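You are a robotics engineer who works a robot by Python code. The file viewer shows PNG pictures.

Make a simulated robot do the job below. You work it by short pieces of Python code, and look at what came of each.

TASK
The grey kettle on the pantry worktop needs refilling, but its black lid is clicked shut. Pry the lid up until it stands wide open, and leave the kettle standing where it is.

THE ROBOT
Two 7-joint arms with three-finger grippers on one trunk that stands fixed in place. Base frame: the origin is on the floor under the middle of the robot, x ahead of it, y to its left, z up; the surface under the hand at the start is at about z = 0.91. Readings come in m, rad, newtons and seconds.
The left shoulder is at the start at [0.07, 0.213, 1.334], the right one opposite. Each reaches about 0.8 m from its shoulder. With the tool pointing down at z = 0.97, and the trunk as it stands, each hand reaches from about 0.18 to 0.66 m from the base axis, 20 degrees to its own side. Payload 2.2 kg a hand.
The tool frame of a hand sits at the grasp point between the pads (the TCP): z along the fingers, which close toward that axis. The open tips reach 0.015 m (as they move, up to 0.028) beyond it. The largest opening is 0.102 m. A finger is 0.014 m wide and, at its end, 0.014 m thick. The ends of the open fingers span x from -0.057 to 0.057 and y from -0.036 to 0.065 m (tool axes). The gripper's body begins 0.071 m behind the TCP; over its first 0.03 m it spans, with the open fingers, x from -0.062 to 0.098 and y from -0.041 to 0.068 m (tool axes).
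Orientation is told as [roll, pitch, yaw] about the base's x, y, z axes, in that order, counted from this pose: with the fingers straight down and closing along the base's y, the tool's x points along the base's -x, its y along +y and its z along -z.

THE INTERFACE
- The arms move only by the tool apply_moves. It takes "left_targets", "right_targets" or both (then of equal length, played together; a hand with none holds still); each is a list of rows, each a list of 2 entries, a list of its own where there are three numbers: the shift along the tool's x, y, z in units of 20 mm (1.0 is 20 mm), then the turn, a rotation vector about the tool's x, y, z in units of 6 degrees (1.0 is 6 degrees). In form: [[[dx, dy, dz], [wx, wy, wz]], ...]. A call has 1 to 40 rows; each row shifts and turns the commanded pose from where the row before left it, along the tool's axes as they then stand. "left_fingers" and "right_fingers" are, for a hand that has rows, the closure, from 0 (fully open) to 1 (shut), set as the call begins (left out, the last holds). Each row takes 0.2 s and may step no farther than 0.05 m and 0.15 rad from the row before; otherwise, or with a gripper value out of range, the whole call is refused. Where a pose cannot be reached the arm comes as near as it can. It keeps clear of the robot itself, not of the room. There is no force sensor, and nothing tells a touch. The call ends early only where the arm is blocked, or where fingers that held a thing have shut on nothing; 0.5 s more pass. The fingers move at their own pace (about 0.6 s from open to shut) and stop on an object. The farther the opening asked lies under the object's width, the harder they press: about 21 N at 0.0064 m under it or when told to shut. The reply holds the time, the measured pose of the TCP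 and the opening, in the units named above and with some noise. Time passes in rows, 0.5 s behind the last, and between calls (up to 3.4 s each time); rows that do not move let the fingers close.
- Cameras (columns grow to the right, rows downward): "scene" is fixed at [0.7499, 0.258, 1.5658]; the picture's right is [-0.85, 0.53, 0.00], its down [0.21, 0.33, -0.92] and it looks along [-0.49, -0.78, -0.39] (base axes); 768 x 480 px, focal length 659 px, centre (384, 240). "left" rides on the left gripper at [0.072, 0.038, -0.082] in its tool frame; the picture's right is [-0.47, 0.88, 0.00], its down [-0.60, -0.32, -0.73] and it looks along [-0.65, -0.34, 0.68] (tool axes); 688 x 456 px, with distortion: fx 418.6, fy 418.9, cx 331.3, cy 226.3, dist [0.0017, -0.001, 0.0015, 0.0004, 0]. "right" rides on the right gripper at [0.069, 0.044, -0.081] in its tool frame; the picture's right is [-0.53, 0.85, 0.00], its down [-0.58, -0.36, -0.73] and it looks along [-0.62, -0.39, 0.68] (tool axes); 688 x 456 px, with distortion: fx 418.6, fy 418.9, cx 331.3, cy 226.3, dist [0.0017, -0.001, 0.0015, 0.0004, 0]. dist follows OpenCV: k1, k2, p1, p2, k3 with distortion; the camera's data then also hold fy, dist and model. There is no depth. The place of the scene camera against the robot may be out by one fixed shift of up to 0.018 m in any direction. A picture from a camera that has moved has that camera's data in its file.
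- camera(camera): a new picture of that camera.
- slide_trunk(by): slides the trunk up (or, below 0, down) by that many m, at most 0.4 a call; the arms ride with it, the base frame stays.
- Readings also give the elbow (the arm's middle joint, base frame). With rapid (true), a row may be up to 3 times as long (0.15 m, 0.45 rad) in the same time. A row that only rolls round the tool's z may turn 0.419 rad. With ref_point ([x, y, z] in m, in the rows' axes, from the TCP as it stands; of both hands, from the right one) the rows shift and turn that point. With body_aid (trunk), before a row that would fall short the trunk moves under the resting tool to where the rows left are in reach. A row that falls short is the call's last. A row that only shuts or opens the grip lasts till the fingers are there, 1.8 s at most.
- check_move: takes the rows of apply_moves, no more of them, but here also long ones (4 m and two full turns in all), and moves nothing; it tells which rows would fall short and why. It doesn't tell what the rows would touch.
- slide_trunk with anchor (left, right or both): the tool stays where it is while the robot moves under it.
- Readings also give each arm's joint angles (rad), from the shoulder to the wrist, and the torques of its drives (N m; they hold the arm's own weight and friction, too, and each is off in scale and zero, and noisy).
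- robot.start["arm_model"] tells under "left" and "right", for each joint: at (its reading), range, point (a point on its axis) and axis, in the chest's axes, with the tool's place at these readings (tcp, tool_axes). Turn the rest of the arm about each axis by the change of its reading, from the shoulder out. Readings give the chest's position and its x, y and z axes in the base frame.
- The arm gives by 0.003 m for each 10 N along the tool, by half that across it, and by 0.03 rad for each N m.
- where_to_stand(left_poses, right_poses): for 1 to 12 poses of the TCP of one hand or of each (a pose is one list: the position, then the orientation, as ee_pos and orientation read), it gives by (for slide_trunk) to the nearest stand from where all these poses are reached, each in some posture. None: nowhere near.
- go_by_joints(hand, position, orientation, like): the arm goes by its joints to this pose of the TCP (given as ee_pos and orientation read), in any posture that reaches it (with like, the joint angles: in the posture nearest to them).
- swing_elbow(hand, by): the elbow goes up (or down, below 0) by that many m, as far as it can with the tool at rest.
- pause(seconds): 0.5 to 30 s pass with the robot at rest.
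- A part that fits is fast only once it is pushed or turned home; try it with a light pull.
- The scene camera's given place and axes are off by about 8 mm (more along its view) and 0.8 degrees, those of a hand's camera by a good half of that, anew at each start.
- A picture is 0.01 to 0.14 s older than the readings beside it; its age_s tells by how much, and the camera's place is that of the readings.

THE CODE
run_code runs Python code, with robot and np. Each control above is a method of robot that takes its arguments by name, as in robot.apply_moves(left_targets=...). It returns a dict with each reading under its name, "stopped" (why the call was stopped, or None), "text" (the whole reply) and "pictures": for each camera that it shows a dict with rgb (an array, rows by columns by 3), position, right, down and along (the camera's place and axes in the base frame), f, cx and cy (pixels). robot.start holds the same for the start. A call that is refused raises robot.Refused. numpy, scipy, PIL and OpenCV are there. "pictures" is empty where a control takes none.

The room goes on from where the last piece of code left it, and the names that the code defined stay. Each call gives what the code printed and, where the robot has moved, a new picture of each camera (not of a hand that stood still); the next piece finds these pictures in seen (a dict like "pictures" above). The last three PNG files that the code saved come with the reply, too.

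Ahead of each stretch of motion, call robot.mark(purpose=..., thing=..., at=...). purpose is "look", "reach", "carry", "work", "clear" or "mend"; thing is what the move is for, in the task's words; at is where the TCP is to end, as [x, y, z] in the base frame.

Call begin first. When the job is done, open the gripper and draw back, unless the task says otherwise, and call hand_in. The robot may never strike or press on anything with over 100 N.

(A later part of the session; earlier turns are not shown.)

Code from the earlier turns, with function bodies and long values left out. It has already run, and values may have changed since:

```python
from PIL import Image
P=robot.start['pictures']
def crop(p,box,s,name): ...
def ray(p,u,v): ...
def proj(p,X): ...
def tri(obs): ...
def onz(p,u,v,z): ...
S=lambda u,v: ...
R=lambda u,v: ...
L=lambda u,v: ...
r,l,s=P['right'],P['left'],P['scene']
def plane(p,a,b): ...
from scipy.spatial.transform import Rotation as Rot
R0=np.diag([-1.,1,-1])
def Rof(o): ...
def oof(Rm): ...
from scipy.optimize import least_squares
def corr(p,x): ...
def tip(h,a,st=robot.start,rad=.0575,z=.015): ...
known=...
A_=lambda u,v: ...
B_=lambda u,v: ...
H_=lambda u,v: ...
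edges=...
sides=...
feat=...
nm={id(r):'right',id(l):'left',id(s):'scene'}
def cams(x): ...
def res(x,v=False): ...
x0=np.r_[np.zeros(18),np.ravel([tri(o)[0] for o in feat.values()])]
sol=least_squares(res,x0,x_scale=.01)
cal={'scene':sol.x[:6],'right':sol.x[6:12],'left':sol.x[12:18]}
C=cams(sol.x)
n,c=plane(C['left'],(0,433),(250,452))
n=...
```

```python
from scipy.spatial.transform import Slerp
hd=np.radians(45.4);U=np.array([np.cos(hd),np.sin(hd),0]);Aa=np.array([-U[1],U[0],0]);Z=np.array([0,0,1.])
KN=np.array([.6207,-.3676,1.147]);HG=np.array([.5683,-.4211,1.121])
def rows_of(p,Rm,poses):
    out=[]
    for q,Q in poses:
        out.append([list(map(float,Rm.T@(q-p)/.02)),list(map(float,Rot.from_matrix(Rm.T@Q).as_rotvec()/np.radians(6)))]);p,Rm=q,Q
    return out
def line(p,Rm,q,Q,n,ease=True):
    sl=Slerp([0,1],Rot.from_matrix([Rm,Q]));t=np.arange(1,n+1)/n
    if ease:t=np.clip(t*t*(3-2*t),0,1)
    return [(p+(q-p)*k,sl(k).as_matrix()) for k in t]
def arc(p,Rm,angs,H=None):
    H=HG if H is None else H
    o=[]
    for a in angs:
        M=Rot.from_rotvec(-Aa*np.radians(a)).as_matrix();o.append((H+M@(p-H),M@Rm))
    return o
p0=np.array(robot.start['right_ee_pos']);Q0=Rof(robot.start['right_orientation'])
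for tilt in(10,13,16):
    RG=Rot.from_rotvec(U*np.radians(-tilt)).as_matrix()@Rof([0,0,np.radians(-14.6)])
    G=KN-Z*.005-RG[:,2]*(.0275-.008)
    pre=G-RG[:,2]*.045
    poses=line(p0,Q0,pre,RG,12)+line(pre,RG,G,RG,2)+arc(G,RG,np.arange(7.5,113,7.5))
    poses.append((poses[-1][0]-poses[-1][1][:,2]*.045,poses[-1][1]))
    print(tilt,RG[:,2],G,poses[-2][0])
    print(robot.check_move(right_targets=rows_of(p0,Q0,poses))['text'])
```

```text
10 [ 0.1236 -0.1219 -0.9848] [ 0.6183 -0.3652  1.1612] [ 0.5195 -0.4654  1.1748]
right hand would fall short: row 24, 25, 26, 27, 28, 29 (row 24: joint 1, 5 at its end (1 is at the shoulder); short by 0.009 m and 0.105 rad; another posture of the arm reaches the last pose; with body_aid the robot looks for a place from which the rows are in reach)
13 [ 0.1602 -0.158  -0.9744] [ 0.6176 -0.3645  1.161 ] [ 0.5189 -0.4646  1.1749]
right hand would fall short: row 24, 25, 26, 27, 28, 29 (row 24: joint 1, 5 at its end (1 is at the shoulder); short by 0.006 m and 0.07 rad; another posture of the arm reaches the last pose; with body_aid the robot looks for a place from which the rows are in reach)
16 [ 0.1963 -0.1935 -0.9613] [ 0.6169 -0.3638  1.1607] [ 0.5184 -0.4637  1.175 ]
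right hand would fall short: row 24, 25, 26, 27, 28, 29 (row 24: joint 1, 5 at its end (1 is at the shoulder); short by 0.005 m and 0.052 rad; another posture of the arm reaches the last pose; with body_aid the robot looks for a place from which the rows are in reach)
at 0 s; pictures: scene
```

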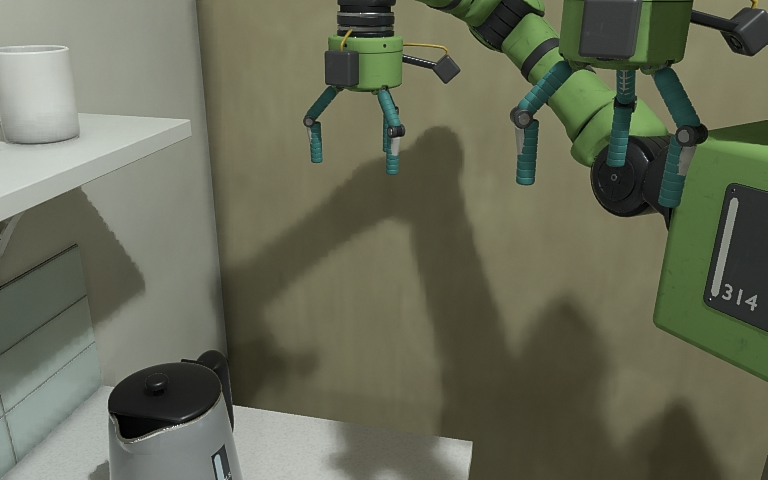

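```python
AM=robot.start['arm_model']
def rod(ax,t):
    K=np.array([[0,-ax[2],ax[1]],[ax[2],0,-ax[0]],[-ax[1],ax[0],0]]);return np.eye(3)+np.sin(t)*K+(1-np.cos(t))*K@K
def fk(q,h='right',ch=np.array([0,0,1.334])):
    m=AM[h];Rm=np.eye(3);t=np.zeros(3);pts=[];axs=[]
    for i in range(7):
        ax=np.array(m['axis'][i]);ax=ax/np.linalg.norm(ax);pt=np.array(m['point'][i])
        pts.append(Rm@pt+t+ch);axs.append(Rm@ax)
        Ri=rod(ax,q[i]-m['at'][i]);t=t+Rm@(pt-Ri@pt);Rm=Rm@Ri
    return Rm@np.array(m['tcp'])+t+ch,Rm@np.array(m['tool_axes']).T,np.array(pts),np.array(axs)
lo,hi=np.array(AM['right']['range']).T
def ik(p,Q,q0,h='right',ch=np.array([0,0,1.334]),it=60,null=0.):
    q=np.array(q0,float)
    for k in range(it):
        x,Rm,pts,axs=fk(q,h,ch)
        e=np.r_[p-x,.3*Rot.from_matrix(Q@Rm.T).as_rotvec()]
        if np.linalg.norm(e)<1e-4 and k>3:break
        J=np.r_[np.cross(axs,x-pts).T,.3*axs.T]
        Jp=J.T@np.linalg.inv(J@J.T+1e-4*np.eye(6));dq=Jp@e
        if k<3: dq+=(np.eye(7)-Jp@J)@(-null*((q-(lo+hi)/2)/((hi-lo)/2))**5)
        dq*=min(1,.3/max(1e-9,abs(dq).max()));q=np.clip(q+dq,lo+.02,hi-.02)
    return q,np.linalg.norm(e),pts
tilt=13
RG=Rot.from_rotvec(U*np.radians(-tilt)).as_matrix()@Rof([0,0,np.radians(-14.6)])
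G=KN-Z*.005-RG[:,2]*(.0275-.008);pre=G-RG[:,2]*.045
poses=line(p0,Q0,pre,RG,12)+line(pre,RG,G,RG,2)+arc(G,RG,np.arange(7.5,113,7.5))
q=robot.start['right_joint angles']
for p_,Q_ in poses:
    q,e,pts=ik(p_,Q_,q,null=.1);print(q.round(2),round(e,4),pts[3].round(2))
rng=np.random.default_rng(0);sols=[]
for i in range(60):
    q,e,pts=ik(pre,RG,rng.uniform(lo,hi))
    if e<5e-4:sols.append((q,pts[3]))
print()
for q,el in sorted(sols,key=lambda a:(np.sign(a[0][5]),a[1][2])):
    qq=q;ok=0
    for p_,Q_ in poses[12:]:
        qq,e,pts=ik(p_,Q_,qq,null=.05)
        if e>1e-3:break
        ok+=1
    print(q.round(2),el.round(2),ok,qq.round(2),pts[3].round(2))
```

```text
[ 0.06  2.15  0.28  1.78  2.22 -1.73  0.34] 0.0 [ 0.09 -0.46  1.51]
[ 0.    2.17  0.29  1.77  2.21 -1.68  0.35] 0.0 [ 0.1  -0.46  1.51]
[-0.09  2.19  0.32  1.75  2.19 -1.62  0.37] 0.0 [ 0.11 -0.45  1.51]
[-0.2   2.22  0.36  1.72  2.17 -1.54  0.4 ] 0.0 [ 0.14 -0.45  1.52]
[-0.34  2.26  0.41  1.66  2.14 -1.46  0.44] 0.0 [ 0.16 -0.44  1.52]
[-0.47  2.31  0.46  1.59  2.12 -1.39  0.47] 0.0 [ 0.19 -0.43  1.51]
[-0.61  2.36  0.52  1.5   2.09 -1.33  0.5 ] 0.0 [ 0.22 -0.42  1.5 ]
[-0.73  2.41  0.57  1.41  2.07 -1.29  0.52] 0.0 [ 0.25 -0.4   1.49]
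[-0.84  2.46  0.62  1.3   2.05 -1.26  0.54] 0.0 [ 0.27 -0.39  1.48]
[-0.93  2.51  0.67  1.21  2.04 -1.25  0.55] 0.0 [ 0.29 -0.38  1.47]
[-0.99  2.53  0.7   1.13  2.02 -1.25  0.55] 0.0 [ 0.3  -0.37  1.46]
[-1.02  2.54  0.73  1.11  2.01 -1.26  0.55] 0.0 [ 0.3  -0.37  1.45]
[-1.07  2.54  0.74  1.09  1.98 -1.22  0.55] 0.0 [ 0.31 -0.37  1.44]
[-1.12  2.53  0.74  1.07  1.97 -1.19  0.55] 0.0 [ 0.31 -0.37  1.43]
[-1.06  2.42  0.76  1.2   1.96 -1.09  0.57] 0.0 [ 0.29 -0.4   1.43]
[-1.01  2.31  0.76  1.3   1.96 -1.    0.57] 0.0 [ 0.27 -0.42  1.43]
[-0.96  2.2   0.75  1.38  1.97 -0.9   0.55] 0.0 [ 0.24 -0.45  1.43]
[-0.92  2.09  0.75  1.45  1.99 -0.82  0.52] 0.0 [ 0.22 -0.47  1.42]
[-0.9   1.98  0.75  1.51  2.04 -0.73  0.45] 0.0 [ 0.19 -0.48  1.4 ]
[-0.89  1.88  0.75  1.55  2.11 -0.66  0.34] 0.0 [ 0.17 -0.49  1.39]
[-0.9   1.78  0.76  1.57  2.24 -0.59  0.19] 0.0 [ 0.15 -0.5   1.37]
[-0.94  1.7   0.78  1.58  2.45 -0.53 -0.03] 0.0 [ 0.13 -0.51  1.35]
[-0.98  1.64  0.78  1.57  2.75 -0.5  -0.33] 0.0 [ 0.12 -0.51  1.34]
[-1.13  1.61  0.9   1.54  2.84 -0.54 -0.67] 0.0803 [ 0.11 -0.51  1.33]
[-1.13  1.61  0.85  1.43  2.84 -0.67 -0.97] 0.1869 [ 0.11 -0.51  1.33]
[-1.13  1.64  0.84  1.29  2.84 -0.84 -1.14] 0.2626 [ 0.12 -0.51  1.33]
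[-1.13  1.68  0.85  1.13  2.84 -1.   -1.24] 0.3165 [ 0.13 -0.51  1.34]
[-1.13  1.7   0.88  0.99  2.84 -1.14 -1.29] 0.3595 [ 0.13 -0.51  1.34]
[-1.13  1.72  0.91  0.87  2.84 -1.26 -1.33] 0.3974 [ 0.14 -0.51  1.35]

[ 1.31  0.58 -0.68  1.1   0.76 -1.97  0.42] [ 0.33 -0.36  1.29] 17 [ 0.23  0.49  0.67  1.2   2.15 -1.28 -0.41] [ 0.15 -0.37  1.09]
[ 1.76  0.74 -1.65  1.11  1.47 -1.59  0.61] [ 0.31 -0.4   1.38] 11 [ 0.64  1.53 -0.86  1.55  2.84 -0.54 -0.58] [ 0.1  -0.51  1.32]
[ 1.85 -0.3   1.8   1.11 -1.87 -1.33 -0.51] [ 0.36 -0.15  1.41] 15 [ 1.73  0.61  2.55  1.31 -0.92 -1.99 -1.43] [ 0.31 -0.4   1.35]
[ 2.04  0.66 -2.22  1.11  1.85 -1.34  0.58] [ 0.3  -0.38  1.43] 11 [ 1.01  1.54 -1.24  1.54  2.84 -0.54 -0.61] [ 0.11 -0.51  1.32]
[ 2.07  0.64 -2.29  1.1   1.91 -1.31  0.57] [ 0.3  -0.38  1.44] 11 [ 1.04  1.54 -1.27  1.54  2.84 -0.54 -0.61] [ 0.11 -0.51  1.32]
[ 2.14  0.58 -2.47  1.11  2.05 -1.23  0.54] [ 0.3  -0.36  1.46] 11 [ 1.1   1.54 -1.33  1.54  2.84 -0.54 -0.62] [ 0.11 -0.51  1.32]
[ 2.09 -0.17  2.33  1.11 -2.39 -1.08 -0.35] [ 0.34 -0.18  1.47] 15 [ 1.73  0.61  2.55  1.31 -0.92 -1.99 -1.43] [ 0.31 -0.4   1.35]
[ 2.17 -0.08  2.55  1.11 -2.65 -1.01 -0.23] [ 0.33 -0.2   1.48] 15 [ 1.73  0.61  2.55  1.31 -0.92 -1.99 -1.43] [ 0.31 -0.4   1.35]
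[ 1.3   0.58 -0.66  1.11 -2.4   1.97 -2.73] [ 0.33 -0.36  1.29] 11 [ 0.2   0.85  0.38  1.55 -1.43  1.09 -2.98] [ 0.13 -0.45  1.15]
[ 1.38 -0.19  0.86  1.11  2.08  1.83  2.68] [ 0.37 -0.18  1.3 ] 15 [1.73 0.61 2.55 1.31 2.22 1.99 1.71] [ 0.31 -0.4   1.35]
[ 1.36  0.63 -0.8   1.11 -2.27  1.92 -2.68] [ 0.33 -0.37  1.3 ] 11 [ 0.2   0.85  0.38  1.55 -1.43  1.09 -2.98] [ 0.13 -0.45  1.15]
[ 1.42 -0.22  0.95  1.11  2.    1.78  2.66] [ 0.37 -0.17  1.31] 15 [1.73 0.61 2.55 1.31 2.22 1.99 1.71] [ 0.31 -0.4   1.35]
[ 1.49  0.7  -1.11  1.11 -2.03  1.8  -2.6 ] [ 0.32 -0.39  1.33] 10 [ 0.17  1.21  0.04  1.57 -1.18  0.81 -2.98] [ 0.12 -0.5   1.24]
[ 1.77 -0.32  1.65  1.11  1.4   1.41  2.61] [ 0.36 -0.15  1.39] 15 [1.73 0.61 2.55 1.31 2.22 1.99 1.71] [ 0.31 -0.4   1.35]
[ 1.96 -0.26  2.03  1.11  1.06  1.22  2.68] [ 0.35 -0.16  1.43] 15 [1.73 0.61 2.55 1.31 2.22 1.99 1.71] [ 0.31 -0.4   1.35]
[ 2.07  0.64 -2.28  1.11 -1.24  1.32 -2.57] [ 0.3  -0.38  1.44] 9 [ 1.45  1.48 -1.52  1.58 -0.89  0.6  -2.98] [ 0.13 -0.51  1.33]
[-1.06  2.51  0.82  1.11 -1.21  1.3  -2.57] [ 0.3  -0.37  1.44] 9 [-1.13  1.68  1.03  1.58 -0.77  0.56 -2.98] [ 0.13 -0.51  1.35]
[ 2.17 -0.08  2.55  1.11  0.49  1.01  2.91] [ 0.33 -0.2   1.48] 15 [1.73 0.61 2.55 1.31 2.22 1.99 1.71] [ 0.31 -0.4   1.35]
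at 0 s; pictures: none, as the robot has not moved
```

```python
qs=np.array(robot.start['right_joint angles'])
for off in (0,.03,.08):
  pre2=pre+Aa*off
  for seed in ([1.45,.68,-1.0,1.11,1.05,-1.84,.52],[1.76,.74,-1.65,1.11,1.47,-1.59,.61]):
    qg,e,pts=ik(pre2,RG,seed);print(off,qg.round(2),e,pts[3].round(3))
    for t in np.linspace(0,1,9):
        x,Rm,pts,_=fk(qs+(qg-qs)*t)
        print('   ',x.round(3),Rm[:,2].round(2),'wrist',pts[5].round(3),'n',round(x@-Aa,3),round(pts[5]@-Aa,3))
```

```text
0 [ 1.45  0.68 -1.01  1.1   1.04 -1.84  0.52] 8.160531866294014e-11 [ 0.32  -0.384  1.318]
    [ 0.348 -0.394  1.359] [ 0. -0. -1.] wrist [ 0.348 -0.394  1.572] n 0.525 0.525
    [ 0.353 -0.456  1.337] [ 0.1   0.07 -0.99] wrist [ 0.332 -0.471  1.549] n 0.571 0.567
    [ 0.363 -0.498  1.298] [ 0.15  0.13 -0.98] wrist [ 0.33  -0.527  1.507] n 0.609 0.605
    [ 0.386 -0.517  1.249] [ 0.17  0.18 -0.97] wrist [ 0.349 -0.556  1.456] n 0.637 0.639
    [ 0.421 -0.511  1.203] [ 0.16  0.21 -0.96] wrist [ 0.387 -0.557  1.409] n 0.659 0.666
    [ 0.466 -0.486  1.171] [ 0.13  0.2  -0.97] wrist [ 0.438 -0.529  1.378] n 0.673 0.684
    [ 0.516 -0.447  1.158] [ 0.11  0.14 -0.98] wrist [ 0.494 -0.477  1.368] n 0.682 0.687
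    [ 0.566 -0.402  1.169] [ 0.11  0.02 -0.99] wrist [ 0.543 -0.407  1.381] n 0.685 0.672
    [ 0.61  -0.357  1.205] [ 0.16 -0.16 -0.97] wrist [ 0.576 -0.324  1.413] n 0.686 0.638
0 [ 1.77  0.74 -1.65  1.1   1.47 -1.59  0.61] 4.5909360189107613e-11 [ 0.308 -0.396  1.379]
    [ 0.348 -0.394  1.359] [ 0. -0. -1.] wrist [ 0.348 -0.394  1.572] n 0.525 0.525
    [ 0.35  -0.453  1.329] [ 0.09  0.13 -0.99] wrist [ 0.331 -0.479  1.54 ] n 0.567 0.572
    [ 0.361 -0.486  1.281] [ 0.14  0.24 -0.96] wrist [ 0.331 -0.537  1.486] n 0.599 0.612
    [ 0.387 -0.492  1.227] [ 0.15  0.32 -0.93] wrist [ 0.355 -0.56   1.426] n 0.621 0.646
    [ 0.426 -0.473  1.18 ] [ 0.13  0.37 -0.92] wrist [ 0.399 -0.551  1.377] n 0.636 0.671
    [ 0.473 -0.439  1.15 ] [ 0.09  0.35 -0.93] wrist [ 0.454 -0.513  1.349] n 0.645 0.683
    [ 0.521 -0.401  1.142] [ 0.06  0.25 -0.97] wrist [ 0.508 -0.456  1.348] n 0.652 0.681
    [ 0.567 -0.372  1.159] [ 0.08  0.08 -0.99] wrist [ 0.55  -0.39   1.371] n 0.665 0.665
    [ 0.61  -0.357  1.205] [ 0.16 -0.16 -0.97] wrist [ 0.576 -0.324  1.413] n 0.686 0.638
0.03 [ 1.4   0.72 -0.99  1.28  1.07 -1.9   0.64] 2.782268035283789e-09 [ 0.312 -0.395  1.31 ]
    [ 0.348 -0.394  1.359] [ 0. -0. -1.] wrist [ 0.348 -0.394  1.572] n 0.525 0.525
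    [ 0.35  -0.451  1.335] [ 0.08  0.06 -0.99] wrist [ 0.333 -0.464  1.548] n 0.565 0.563
    [ 0.357 -0.488  1.296] [ 0.12  0.12 -0.99] wrist [ 0.332 -0.514  1.506] n 0.597 0.597
    [ 0.377 -0.502  1.249] [ 0.13  0.17 -0.98] wrist [ 0.349 -0.538  1.458] n 0.622 0.627
    [ 0.41  -0.495  1.207] [ 0.12  0.19 -0.97] wrist [ 0.384 -0.536  1.415] n 0.639 0.65
    [ 0.452 -0.469  1.177] [ 0.1   0.18 -0.98] wrist [ 0.431 -0.507  1.386] n 0.651 0.663
    [ 0.499 -0.43   1.165] [ 0.08  0.12 -0.99] wrist [ 0.482 -0.455  1.376] n 0.657 0.663
    [ 0.546 -0.384  1.174] [ 0.1  0.  -1. ] wrist [ 0.525 -0.385  1.386] n 0.659 0.645
    [ 0.589 -0.336  1.205] [ 0.16 -0.16 -0.97] wrist [ 0.555 -0.303  1.413] n 0.656 0.608
0.03 [ 1.78  0.79 -1.65  1.28  1.47 -1.61  0.73] 2.997456646914366e-09 [ 0.298 -0.408  1.379]
    [ 0.348 -0.394  1.359] [ 0. -0. -1.] wrist [ 0.348 -0.394  1.572] n 0.525 0.525
    [ 0.347 -0.448  1.329] [ 0.08  0.11 -0.99] wrist [ 0.331 -0.473  1.54 ] n 0.562 0.567
    [ 0.356 -0.478  1.282] [ 0.12  0.22 -0.97] wrist [ 0.33  -0.524  1.488] n 0.589 0.603
    [ 0.38  -0.48   1.231] [ 0.13  0.3  -0.95] wrist [ 0.353 -0.544  1.432] n 0.608 0.633
    [ 0.417 -0.459  1.187] [ 0.11  0.34 -0.93] wrist [ 0.394 -0.532  1.387] n 0.619 0.654
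    [ 0.46  -0.424  1.16 ] [ 0.07  0.32 -0.94] wrist [ 0.445 -0.493  1.362] n 0.626 0.663
    [ 0.505 -0.386  1.153] [ 0.05  0.23 -0.97] wrist [ 0.494 -0.435  1.36 ] n 0.631 0.657
    [ 0.548 -0.354  1.166] [ 0.08  0.07 -0.99] wrist [ 0.532 -0.369  1.379] n 0.639 0.638
    [ 0.589 -0.336  1.205] [ 0.16 -0.16 -0.97] wrist [ 0.555 -0.303  1.413] n 0.656 0.608
0.08 [ 1.35  0.76 -0.96  1.53  1.13 -1.98  0.83] 6.436143074998149e-08 [ 0.303 -0.404  1.298]
    [ 0.348 -0.394  1.359] [ 0. -0. -1.] wrist [ 0.348 -0.394  1.572] n 0.525 0.525
    [ 0.345 -0.444  1.332] [ 0.05  0.05 -1.  ] wrist [ 0.334 -0.455  1.544] n 0.557 0.558
    [ 0.349 -0.474  1.292] [ 0.07  0.11 -0.99] wrist [ 0.333 -0.496  1.503] n 0.581 0.586
    [ 0.366 -0.482  1.248] [ 0.07  0.15 -0.99] wrist [ 0.35  -0.513  1.458] n 0.599 0.609
    [ 0.394 -0.47   1.209] [ 0.06  0.17 -0.98] wrist [ 0.381 -0.505  1.419] n 0.611 0.626
    [ 0.432 -0.441  1.182] [ 0.05  0.15 -0.99] wrist [ 0.422 -0.473  1.393] n 0.617 0.633
    [ 0.474 -0.401  1.171] [ 0.05  0.09 -0.99] wrist [ 0.464 -0.42   1.384] n 0.619 0.625
    [ 0.516 -0.353  1.179] [ 0.08 -0.02 -1.  ] wrist [ 0.499 -0.349  1.392] n 0.615 0.6
    [ 0.553 -0.301  1.205] [ 0.16 -0.16 -0.97] wrist [ 0.519 -0.268  1.413] n 0.606 0.558
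0.08 [ 1.79  0.85 -1.64  1.53  1.49 -1.65  0.92] 6.89861866779493e-08 [ 0.287 -0.42   1.38 ]
    [ 0.348 -0.394  1.359] [ 0. -0. -1.] wrist [ 0.348 -0.394  1.572] n 0.525 0.525
    [ 0.343 -0.442  1.327] [ 0.06  0.1  -0.99] wrist [ 0.33  -0.464  1.539] n 0.555 0.561
    [ 0.349 -0.465  1.281] [ 0.09  0.2  -0.98] wrist [ 0.329 -0.508  1.49 ] n 0.575 0.591
    [ 0.37  -0.462  1.234] [ 0.1   0.27 -0.96] wrist [ 0.35  -0.521  1.438] n 0.588 0.615
    [ 0.403 -0.438  1.195] [ 0.08  0.31 -0.95] wrist [ 0.387 -0.504  1.397] n 0.594 0.63
    [ 0.442 -0.4    1.171] [ 0.05  0.29 -0.96] wrist [ 0.432 -0.462  1.375] n 0.595 0.632
    [ 0.482 -0.358  1.165] [ 0.04  0.21 -0.98] wrist [ 0.474 -0.402  1.374] n 0.595 0.62
    [ 0.519 -0.323  1.176] [ 0.07  0.05 -1.  ] wrist [ 0.504 -0.334  1.388] n 0.596 0.593
    [ 0.553 -0.301  1.205] [ 0.16 -0.16 -0.97] wrist [ 0.519 -0.268  1.413] n 0.606 0.558
at 0 s; pictures: none, as the robot has not moved
```

```python
W=np.array([.545,-.34,1.245])
qg,e,pts=ik(W,RG,[1.55,.75,-1.15,1.35,1.2,-1.9,.7]);print(qg.round(2),e,pts[3].round(3))
for t in np.linspace(0,1,9):
    x,Rm,pts,_=fk(qs+(qg-qs)*t)
    print('   ',x.round(3),Rm[:,2].round(2),'wrist',pts[5].round(3),'n',round(x@-Aa,3),round(pts[5]@-Aa,3))
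poses=line(W,RG,pre,RG,4)+line(pre,RG,G,RG,2)+arc(G,RG,np.arange(7.5,113,7.5))
q=qg
for p_,Q_ in poses:
    q,e,pts=ik(p_,Q_,q,null=.02);print(q.round(2),round(e,4),pts[3].round(2),pts[5].round(2))
```

```text
[ 1.53  0.87 -1.11  1.49  1.27 -1.95  0.76] 1.044204390065189e-09 [ 0.285 -0.426  1.339]
    [ 0.348 -0.394  1.359] [ 0. -0. -1.] wrist [ 0.348 -0.394  1.572] n 0.525 0.525
    [ 0.343 -0.444  1.337] [ 0.06  0.06 -1.  ] wrist [ 0.33  -0.457  1.549] n 0.556 0.556
    [ 0.345 -0.474  1.301] [ 0.09  0.12 -0.99] wrist [ 0.326 -0.5    1.512] n 0.579 0.583
    [ 0.361 -0.484  1.262] [ 0.1   0.17 -0.98] wrist [ 0.34  -0.52   1.472] n 0.597 0.607
    [ 0.389 -0.475  1.228] [ 0.09  0.19 -0.98] wrist [ 0.37  -0.516  1.437] n 0.61 0.626
    [ 0.426 -0.451  1.206] [ 0.07  0.18 -0.98] wrist [ 0.41  -0.489  1.416] n 0.62 0.636
    [ 0.467 -0.417  1.201] [ 0.07  0.12 -0.99] wrist [ 0.453 -0.442  1.413] n 0.625 0.633
    [ 0.508 -0.379  1.214] [ 0.09  0.   -1.  ] wrist [ 0.488 -0.379  1.426] n 0.628 0.614
    [ 0.545 -0.34   1.245] [ 0.16 -0.16 -0.97] wrist [ 0.511 -0.306  1.453] n 0.627 0.579
[ 1.53  0.85 -1.13  1.44  1.25 -1.92  0.73] 0.0 [ 0.29 -0.42  1.34] [ 0.52 -0.31  1.45]
[ 1.53  0.8  -1.16  1.32  1.22 -1.86  0.67] 0.0 [ 0.3  -0.41  1.34] [ 0.54 -0.31  1.43]
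[ 1.53  0.74 -1.19  1.18  1.19 -1.8   0.6 ] 0.0 [ 0.31 -0.4   1.34] [ 0.57 -0.32  1.42]
[ 1.54  0.72 -1.2   1.1   1.18 -1.77  0.56] 0.0 [ 0.32 -0.39  1.34] [ 0.58 -0.32  1.41]
[ 1.5   0.72 -1.21  1.09  1.17 -1.72  0.56] 0.0 [ 0.31 -0.39  1.33] [ 0.58 -0.33  1.39]
[ 1.47  0.72 -1.22  1.07  1.16 -1.67  0.55] 0.0 [ 0.31 -0.39  1.32] [ 0.58 -0.33  1.37]
[ 1.43  0.82 -1.16  1.2   1.22 -1.6   0.58] 0.0 [ 0.29 -0.42  1.31] [ 0.56 -0.35  1.38]
[ 1.39  0.92 -1.1   1.3   1.28 -1.51  0.6 ] 0.0 [ 0.27 -0.44  1.31] [ 0.54 -0.38  1.38]
[ 1.33  1.02 -1.04  1.38  1.35 -1.41  0.61] 0.0 [ 0.25 -0.46  1.3 ] [ 0.51 -0.4   1.38]
[ 1.26  1.11 -0.99  1.45  1.44 -1.29  0.59] 0.0 [ 0.22 -0.47  1.3 ] [ 0.49 -0.43  1.37]
[ 1.17  1.2  -0.94  1.51  1.54 -1.14  0.56] 0.0 [ 0.2  -0.49  1.3 ] [ 0.47 -0.45  1.36]
[ 1.07  1.29 -0.89  1.55  1.67 -0.99  0.5 ] 0.0 [ 0.17 -0.5   1.3 ] [ 0.44 -0.47  1.35]
[ 0.96  1.37 -0.86  1.57  1.86 -0.82  0.38] 0.0 [ 0.15 -0.5   1.3 ] [ 0.42 -0.49  1.33]
[ 0.83  1.45 -0.83  1.58  2.12 -0.66  0.17] 0.0 [ 0.13 -0.51  1.31] [ 0.41 -0.51  1.31]
[ 0.69  1.5  -0.79  1.57  2.51 -0.55 -0.16] 0.0 [ 0.11 -0.51  1.31] [ 0.39 -0.53  1.29]
[ 0.14  1.49 -0.31  1.55  2.84 -0.55 -0.48] 0.0009 [ 0.1  -0.51  1.31] [ 0.38 -0.54  1.26]
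[-0.11  1.34  0.02  1.51  2.84 -0.62 -0.55] 0.0001 [ 0.09 -0.51  1.26] [ 0.37 -0.55  1.23]
[-0.11  1.19  0.11  1.46  2.83 -0.71 -0.61] 0.0 [ 0.09 -0.49  1.22] [ 0.36 -0.56  1.2 ]
[-0.08  1.05  0.16  1.39  2.83 -0.81 -0.66] 0.0 [ 0.09 -0.48  1.19] [ 0.35 -0.57  1.16]
[-0.03  0.92  0.2   1.31  2.83 -0.92 -0.71] 0.0 [ 0.09 -0.46  1.16] [ 0.35 -0.57  1.13]
[ 0.04  0.81  0.23  1.2   2.83 -1.04 -0.74] 0.0 [ 0.11 -0.44  1.13] [ 0.35 -0.57  1.1 ]
at 0 s; pictures: none, as the robot has not moved
```

```python
W=np.array([.555,-.342,1.237])
qg,e,pts=ik(W,RG,[1.5,.83,-1.08,1.42,1.2,-1.93,.72]);print(qg.round(2),e)
robot.mark(purpose='reach',thing='black lid of the grey kettle',at=[float(v) for v in G])
st=robot.go_by_joints(hand='right',position=W.tolist(),orientation=oof(RG).tolist(),like=qg.tolist())
print(st['text'])
poses=line(W,RG,pre,RG,4)+line(pre,RG,G,RG,2)+arc(G,RG,np.arange(5,111,5))
poses.append((poses[-1][0]-poses[-1][1][:,2]*.045,poses[-1][1]))
print(robot.check_move(right_targets=rows_of(W,RG,poses))['text'])
```

```text
[ 1.5   0.84 -1.07  1.44  1.22 -1.94  0.73] 2.4554687114302102e-12
time_s: 3.3
left_ee_pos: [0.3457, -0.0503, 1.4218]
left_orientation: [-0.002, 0.0, 0.002]
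left_grip_width: 0.1002
left_joint angles: [2.149, 0.033, -1.22, 1.363, -1.028, 1.995, -1.585]
left_joint torques: [11.44, 4.67, 5.18, -1.98, -0.07, 0.09, -0.02]
left_elbow: [0.319, 0.1946, 1.5066]
right_ee_pos: [0.5558, -0.343, 1.2377]
right_orientation: [-0.118, -0.196, -0.245]
right_grip_width: 0.0998
right_joint angles: [1.513, 0.843, -1.1, 1.442, 1.232, -1.93, 0.735]
right_joint torques: [17.06, -0.05, 8.33, 2.16, -0.31, -0.04, -0.01]
right_elbow: [0.2911, -0.4186, 1.3348]
trunk travel left (down, up): [-0.872, 0.068]
chest position: [0.0003, 0.0009, 1.3341]
chest axes: [[1.0, 0.0, 0.0], [0.0, 1.0, -0.0001], [0.0, 0.0001, 1.0]]
every row is in reach
at 3 s; pictures: scene, right
```

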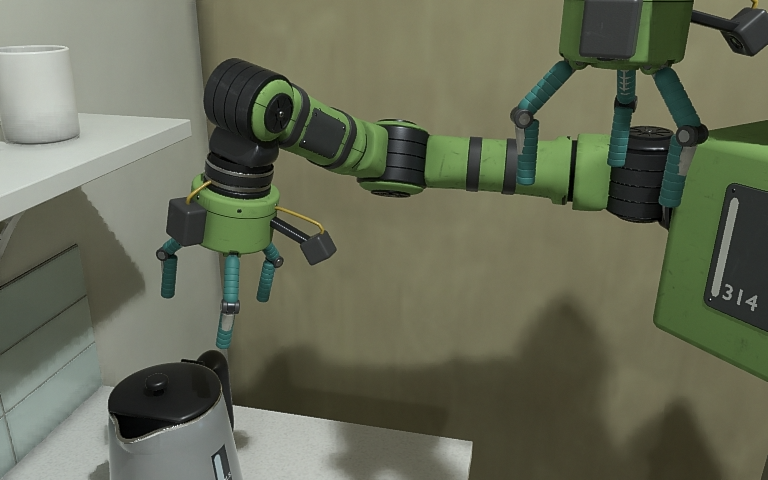

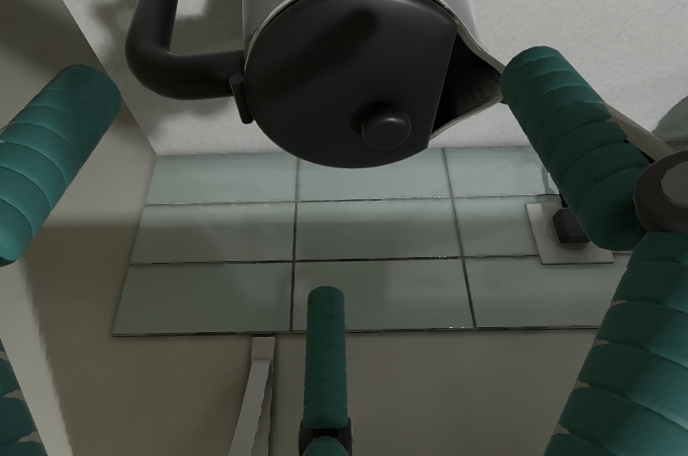

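```python
from PIL import ImageDraw
P1=dict(seen);st1=st
def overlay(p,box,sc,name,curves,g=.55):
    im=np.asarray(p['rgb']).astype(float)
    im=Image.fromarray((255*(im/255)**g).astype(np.uint8)).crop(box);im=im.resize((im.width*sc,im.height*sc),Image.BICUBIC)
    d=ImageDraw.Draw(im)
    for X,col in curves:
        for u,v in np.atleast_2d(proj(p,X)):
            x,y=(u+.5-box[0])*sc,(v+.5-box[1])*sc;d.ellipse([x-1.5,y-1.5,x+1.5,y+1.5],fill=col)
    im.save(name)
def circ(c,rad,n=24):
    t=np.linspace(0,2*np.pi,n,endpoint=False);return c+rad*(np.outer(np.cos(t),U)+np.outer(np.sin(t),Aa))
def model():
    return [(KN,'red'),(circ(KN-Z*.002,.012),'red'),(circ(KN-Z*.009,.012),'yellow'),(circ(KN-Z*.021,.006,12),'cyan'),(HG+np.outer(np.linspace(-.016,.016,5),Aa),'lime'),(circ(HG+U*.06,.057,48),'lime')]
r1=corr(P1['right'],cal['right']);s1=corr(P1['scene'],cal['scene'])
overlay(r1,(210,0,520,190),4,'a.png',model());overlay(s1,(95,340,245,455),8,'b.png',model())
overlay(r1,(340,80,440,170),10,'c.png',[])
for a in(90,210,330):print(proj(s1,tip('right',a,st1)))
```

```text
[219.3237 342.8316]
[164.8167 293.1596]
[259.2159 297.6402]
at 3 s; pictures: a.png, b.png, c.png
```

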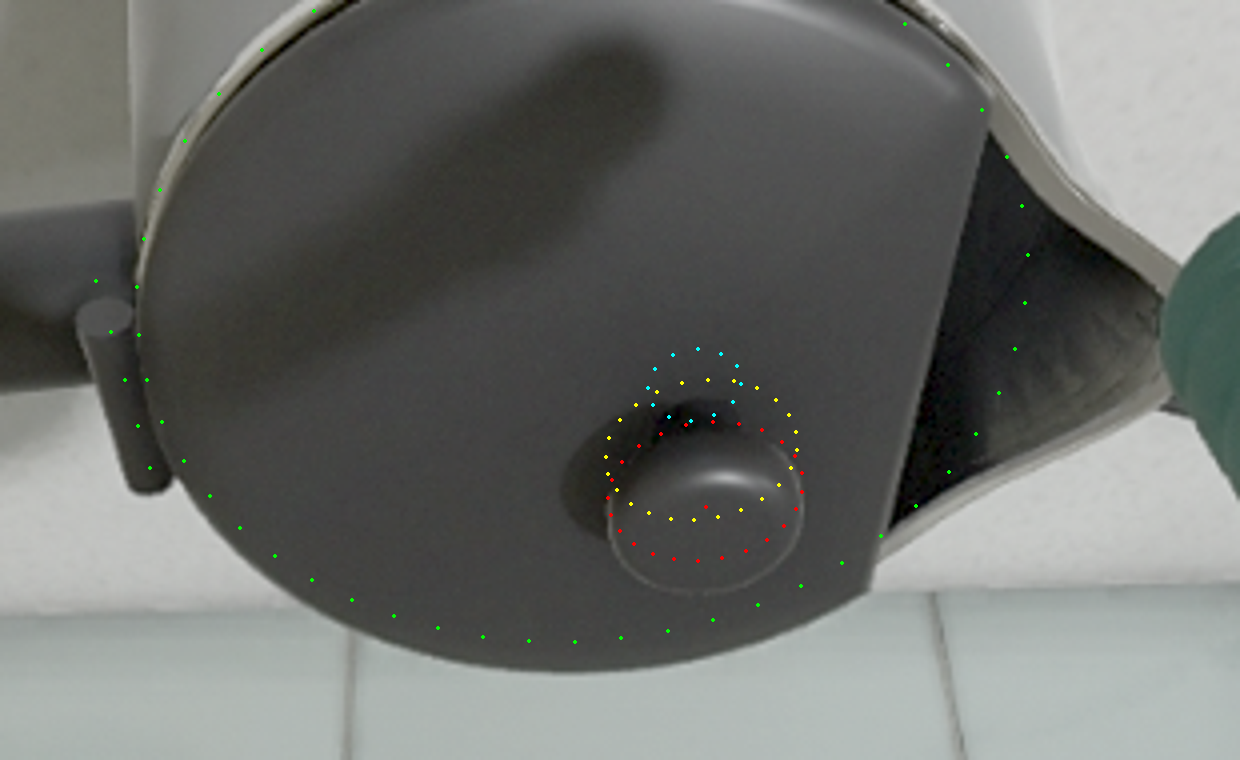

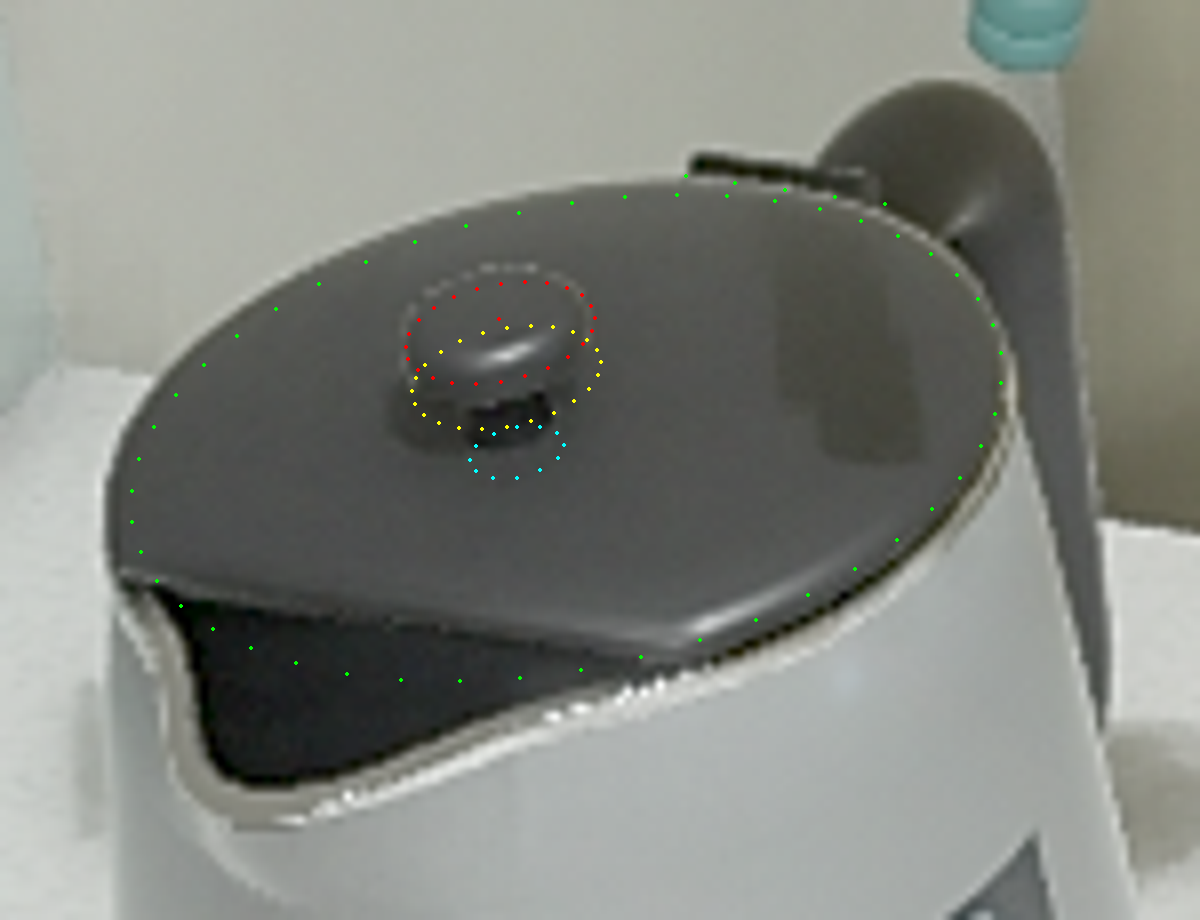

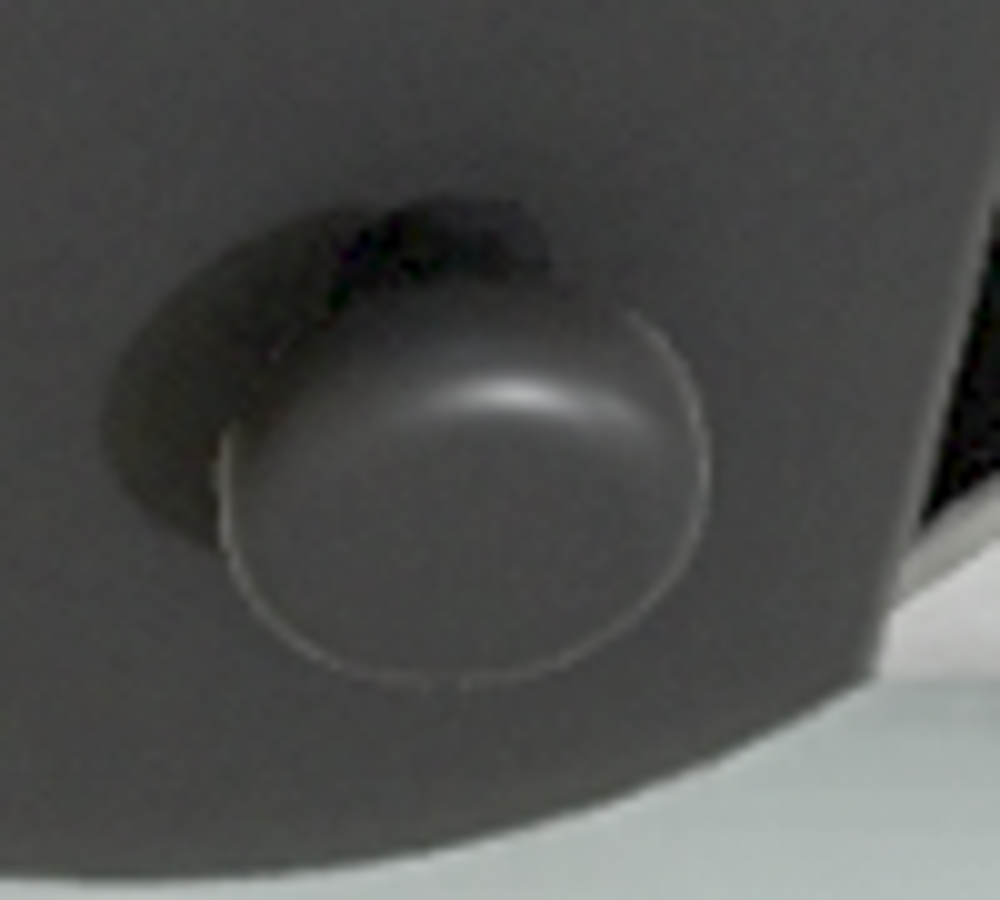

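```python
overlay(s1,(150,270,285,355),9,'a.png',[(tip('right',a,st1),'red') for a in(90,210,330)])
overlay(C['right'],(400,135,560,245),7,'b.png',model())
overlay(C['left'],(160,220,280,295),9,'c.png',model())
```

```text
at 3 s; pictures: a.png, b.png, c.png
```

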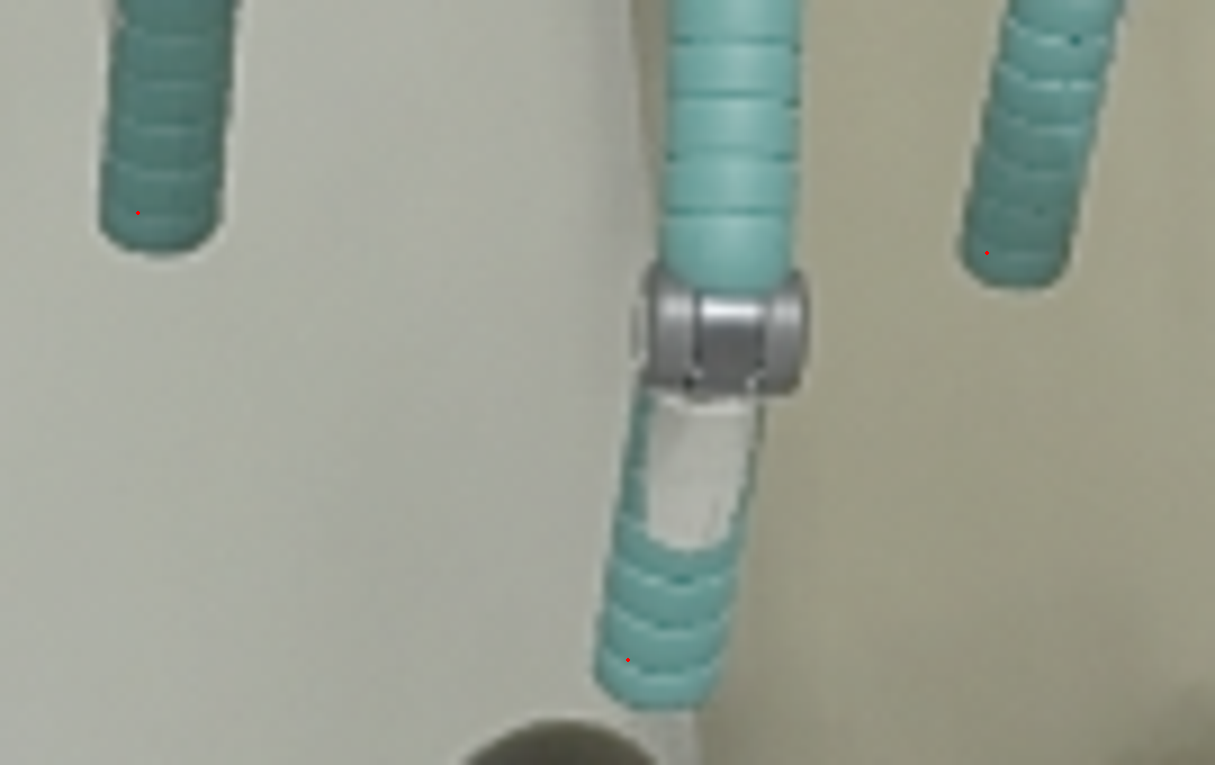

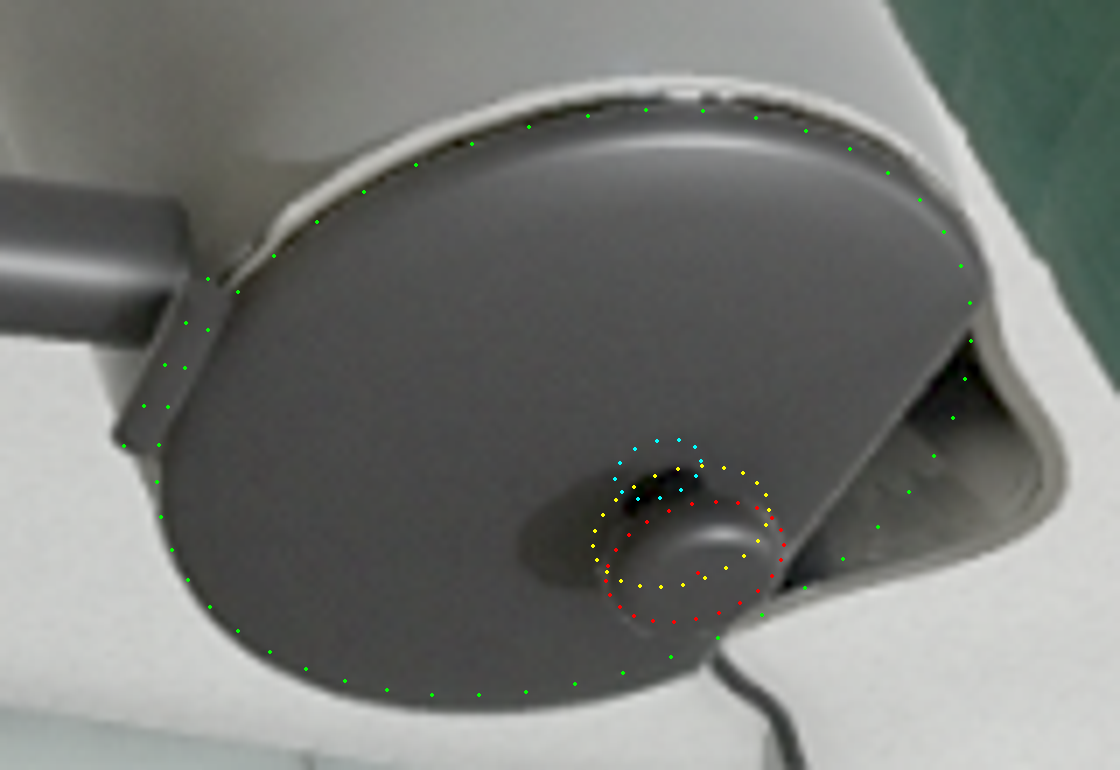

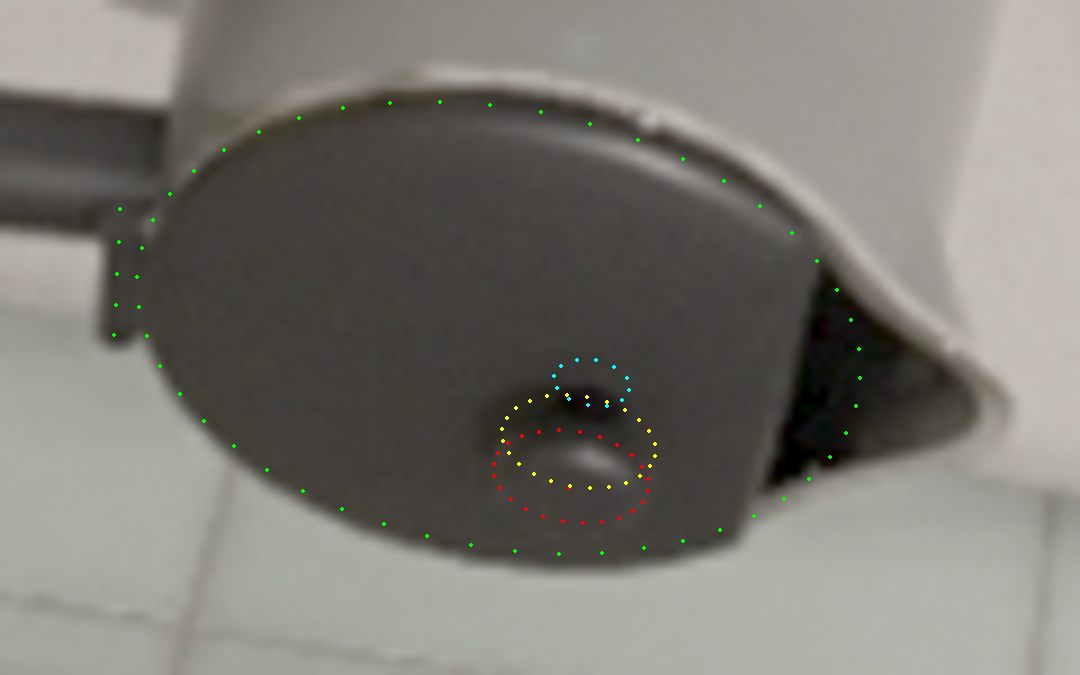

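```python
rr=P1['right'];nm[id(rr)]='right'
mk=lambda p,x0,y0,k:(lambda u,v:(p,x0+u/k-.5,y0+v/k-.5))
R1=mk(rr,210,0,4);R1k=mk(rr,340,80,10);S8=mk(s,95,340,8);R7=mk(r,400,135,7);L9=mk(l,160,220,9);S9=mk(s,150,270,9)
feat.update(knob=[R1k(465,484),S8(499,333),R7(692,566),L9(570,473)],hn=[R1(104,318),S8(872,188),R7(208,290),L9(122,220)],hf=[R1(150,477),S8(697,165),R7(135,438),L9(117,333)],
 cf=[R1(868,590),S8(122,572),L9(740,542),R7(712,660)],cn=[R1(992,105),L9(820,255),R7(988,300),S8(690,652)],corner=feat['corner']+[(rr,157,155)],tile=[(rr,112,336),(r,202,344),(s,77,244)])
feat.pop('spout')
known=known[:6]+[('scene',s,tip('right',a,st1),S9(*uv)[1:],.7) for a,uv in((210,(158,230)),(90,(655,678)),(330,(1014,266)))]
import inspect
def res(x,v=False):
    C=cams(x);o=[];cx={'scene':x[:6],'right':x[6:12],'left':x[12:18]}
    o+=list(x[:6]/[.012,.012,.016,.012,.012,.012])
    for i in(6,12): o+=list(x[i:i+6]/[.004,.004,.007,.007,.007,.007])
    for c,p,X,uv,sg in known:
        o+=list((proj(C[c],X)-uv)/sg)
        if v:print('tip',proj(C[c],X)-uv)
    for h in edges:
        zt=Rof(robot.start[h+'_orientation'])[:,2]
        for a in edges[h]:
            for uv,sd in zip(edges[h][a],sides[h][a]):
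                oo,d=ray(C[h],*uv);n=np.cross(d,zt);n/=np.linalg.norm(n)
                o.append(((tip(h,a,rad=.0572)-oo)@n+sd*.0075*.88)/.0006)
    for h,vv in(('right',286),('left',280.5)):
        o.append((proj(C[h],tip(h,210,rad=.0572-.005,z=.0145))[1]-vv)/2.5)
        if v:print(h,o[-1]*2.5)
    for i,(k,ob) in enumerate(feat.items()):
        X=x[18+3*i:21+3*i]
        e=[proj(corr(p,cx[nm[id(p)]]),X)-[u,w] for p,u,w in ob]
        if v: print(k,X,np.round(e,1).tolist())
        o+=list(np.ravel(e)/.8)
    return np.array(o)
x0=np.r_[sol.x[:18],np.ravel([tri(o)[0] for o in feat.values()])]
sol=least_squares(res,x0,x_scale=.01);res(sol.x,True);print(sol.cost,sol.x[:18].reshape(3,6))
cal={'scene':sol.x[:6],'right':sol.x[6:12],'left':sol.x[12:18]};C=cams(sol.x)
F={k:sol.x[18+3*i:21+3*i] for i,k in enumerate(feat)}
KC=F['knob'];HG=(F['hn']+F['hf'])/2;print(KC,HG,(KC-HG)@U,(KC-HG)@Aa,np.degrees(np.arctan2(*(F['cn']-F['cf'])[[1,0]])))
def model(): return [(circ(KC+Z*.003,.0115),'red'),(circ(KC-Z*.003,.0115),'yellow'),(circ(KC-Z*.014,.006,12),'cyan'),(HG+np.outer(np.linspace(-.014,.014,5),Aa),'lime')]
r1=corr(P1['right'],cal['right']);s1=C['scene']
overlay(r1,(210,0,520,190),4,'a.png',model());overlay(s1,(95,340,245,455),8,'b.png',model())
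```

```text
tip [ 0.505  -0.1551]
tip [-0.4101 -0.6717]
tip [-0.3358  0.1313]
tip [1.4165 0.7142]
tip [-0.5417 -0.2371]
tip [-0.1202 -0.3641]
tip [0.0806 0.495 ]
tip [ 0.0712 -0.1327]
tip [-1.0005 -0.2   ]
right -1.129813883268696
left -1.1745473058597327
knob [ 0.6233 -0.37    1.1464] [[-0.1, 0.2], [0.3, 0.5], [0.1, -0.1], [0.1, 0.5]]
cn [ 0.6163 -0.3208  1.1248] [[-0.2, 0.3], [-0.2, -0.3], [0.8, -1.6], [-1.1, -0.5]]
cf [ 0.6729 -0.3773  1.1247] [[1.1, -1.1], [0.4, -0.9], [0.4, 0.0], [-1.8, 1.4]]
hf [ 0.58   -0.4322  1.1242] [[0.1, 0.2], [0.8, 0.8], [-0.1, 0.4], [-0.3, -0.1]]
hn [ 0.5603 -0.4126  1.1241] [[-0.1, -0.2], [0.5, 0.8], [0.1, 0.9], [-0.2, 0.3]]
gauge1 [ 0.5701 -0.3307  1.068 ] [[0.1, 0.2], [0.1, 0.0], [-0.3, 0.2]]
gauge2 [ 0.5889 -0.3188  1.0685] [[0.1, 0.2], [-0.1, 0.3]]
g0 [ 0.5615 -0.3217  0.9607] [[-0.1, -0.2], [0.1, 0.3]]
sw [ 0.4976 -0.3355  0.9441] [[-0.0, -0.0], [0.0, 0.0]]
sw2 [ 0.491  -0.3579  0.9465] [[0.0, 0.0], [-0.0, -0.1]]
corner [ 0.6343 -0.7807  0.9095] [[-0.1, 0.1], [0.3, -1.0], [-0.1, -0.6], [0.2, 0.1]]
tile [ 0.6339 -0.7782  1.1662] [[-0.0, -0.1], [0.1, -0.1], [-0.1, -0.3]]
28.825706343998203 [[ 0.01    0.0128  0.0052  0.0164  0.0127  0.001 ]
 [ 0.0038 -0.0018  0.0104 -0.0045  0.0014  0.0015]
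 [-0.0009  0.0006 -0.0024  0.002   0.001   0.0039]]
[ 0.6233 -0.37    1.1464] [ 0.5701 -0.4224  1.1242] 0.07461564641531093 -0.0010767512752371798 135.046907178934
at 3 s; pictures: a.png, b.png
```

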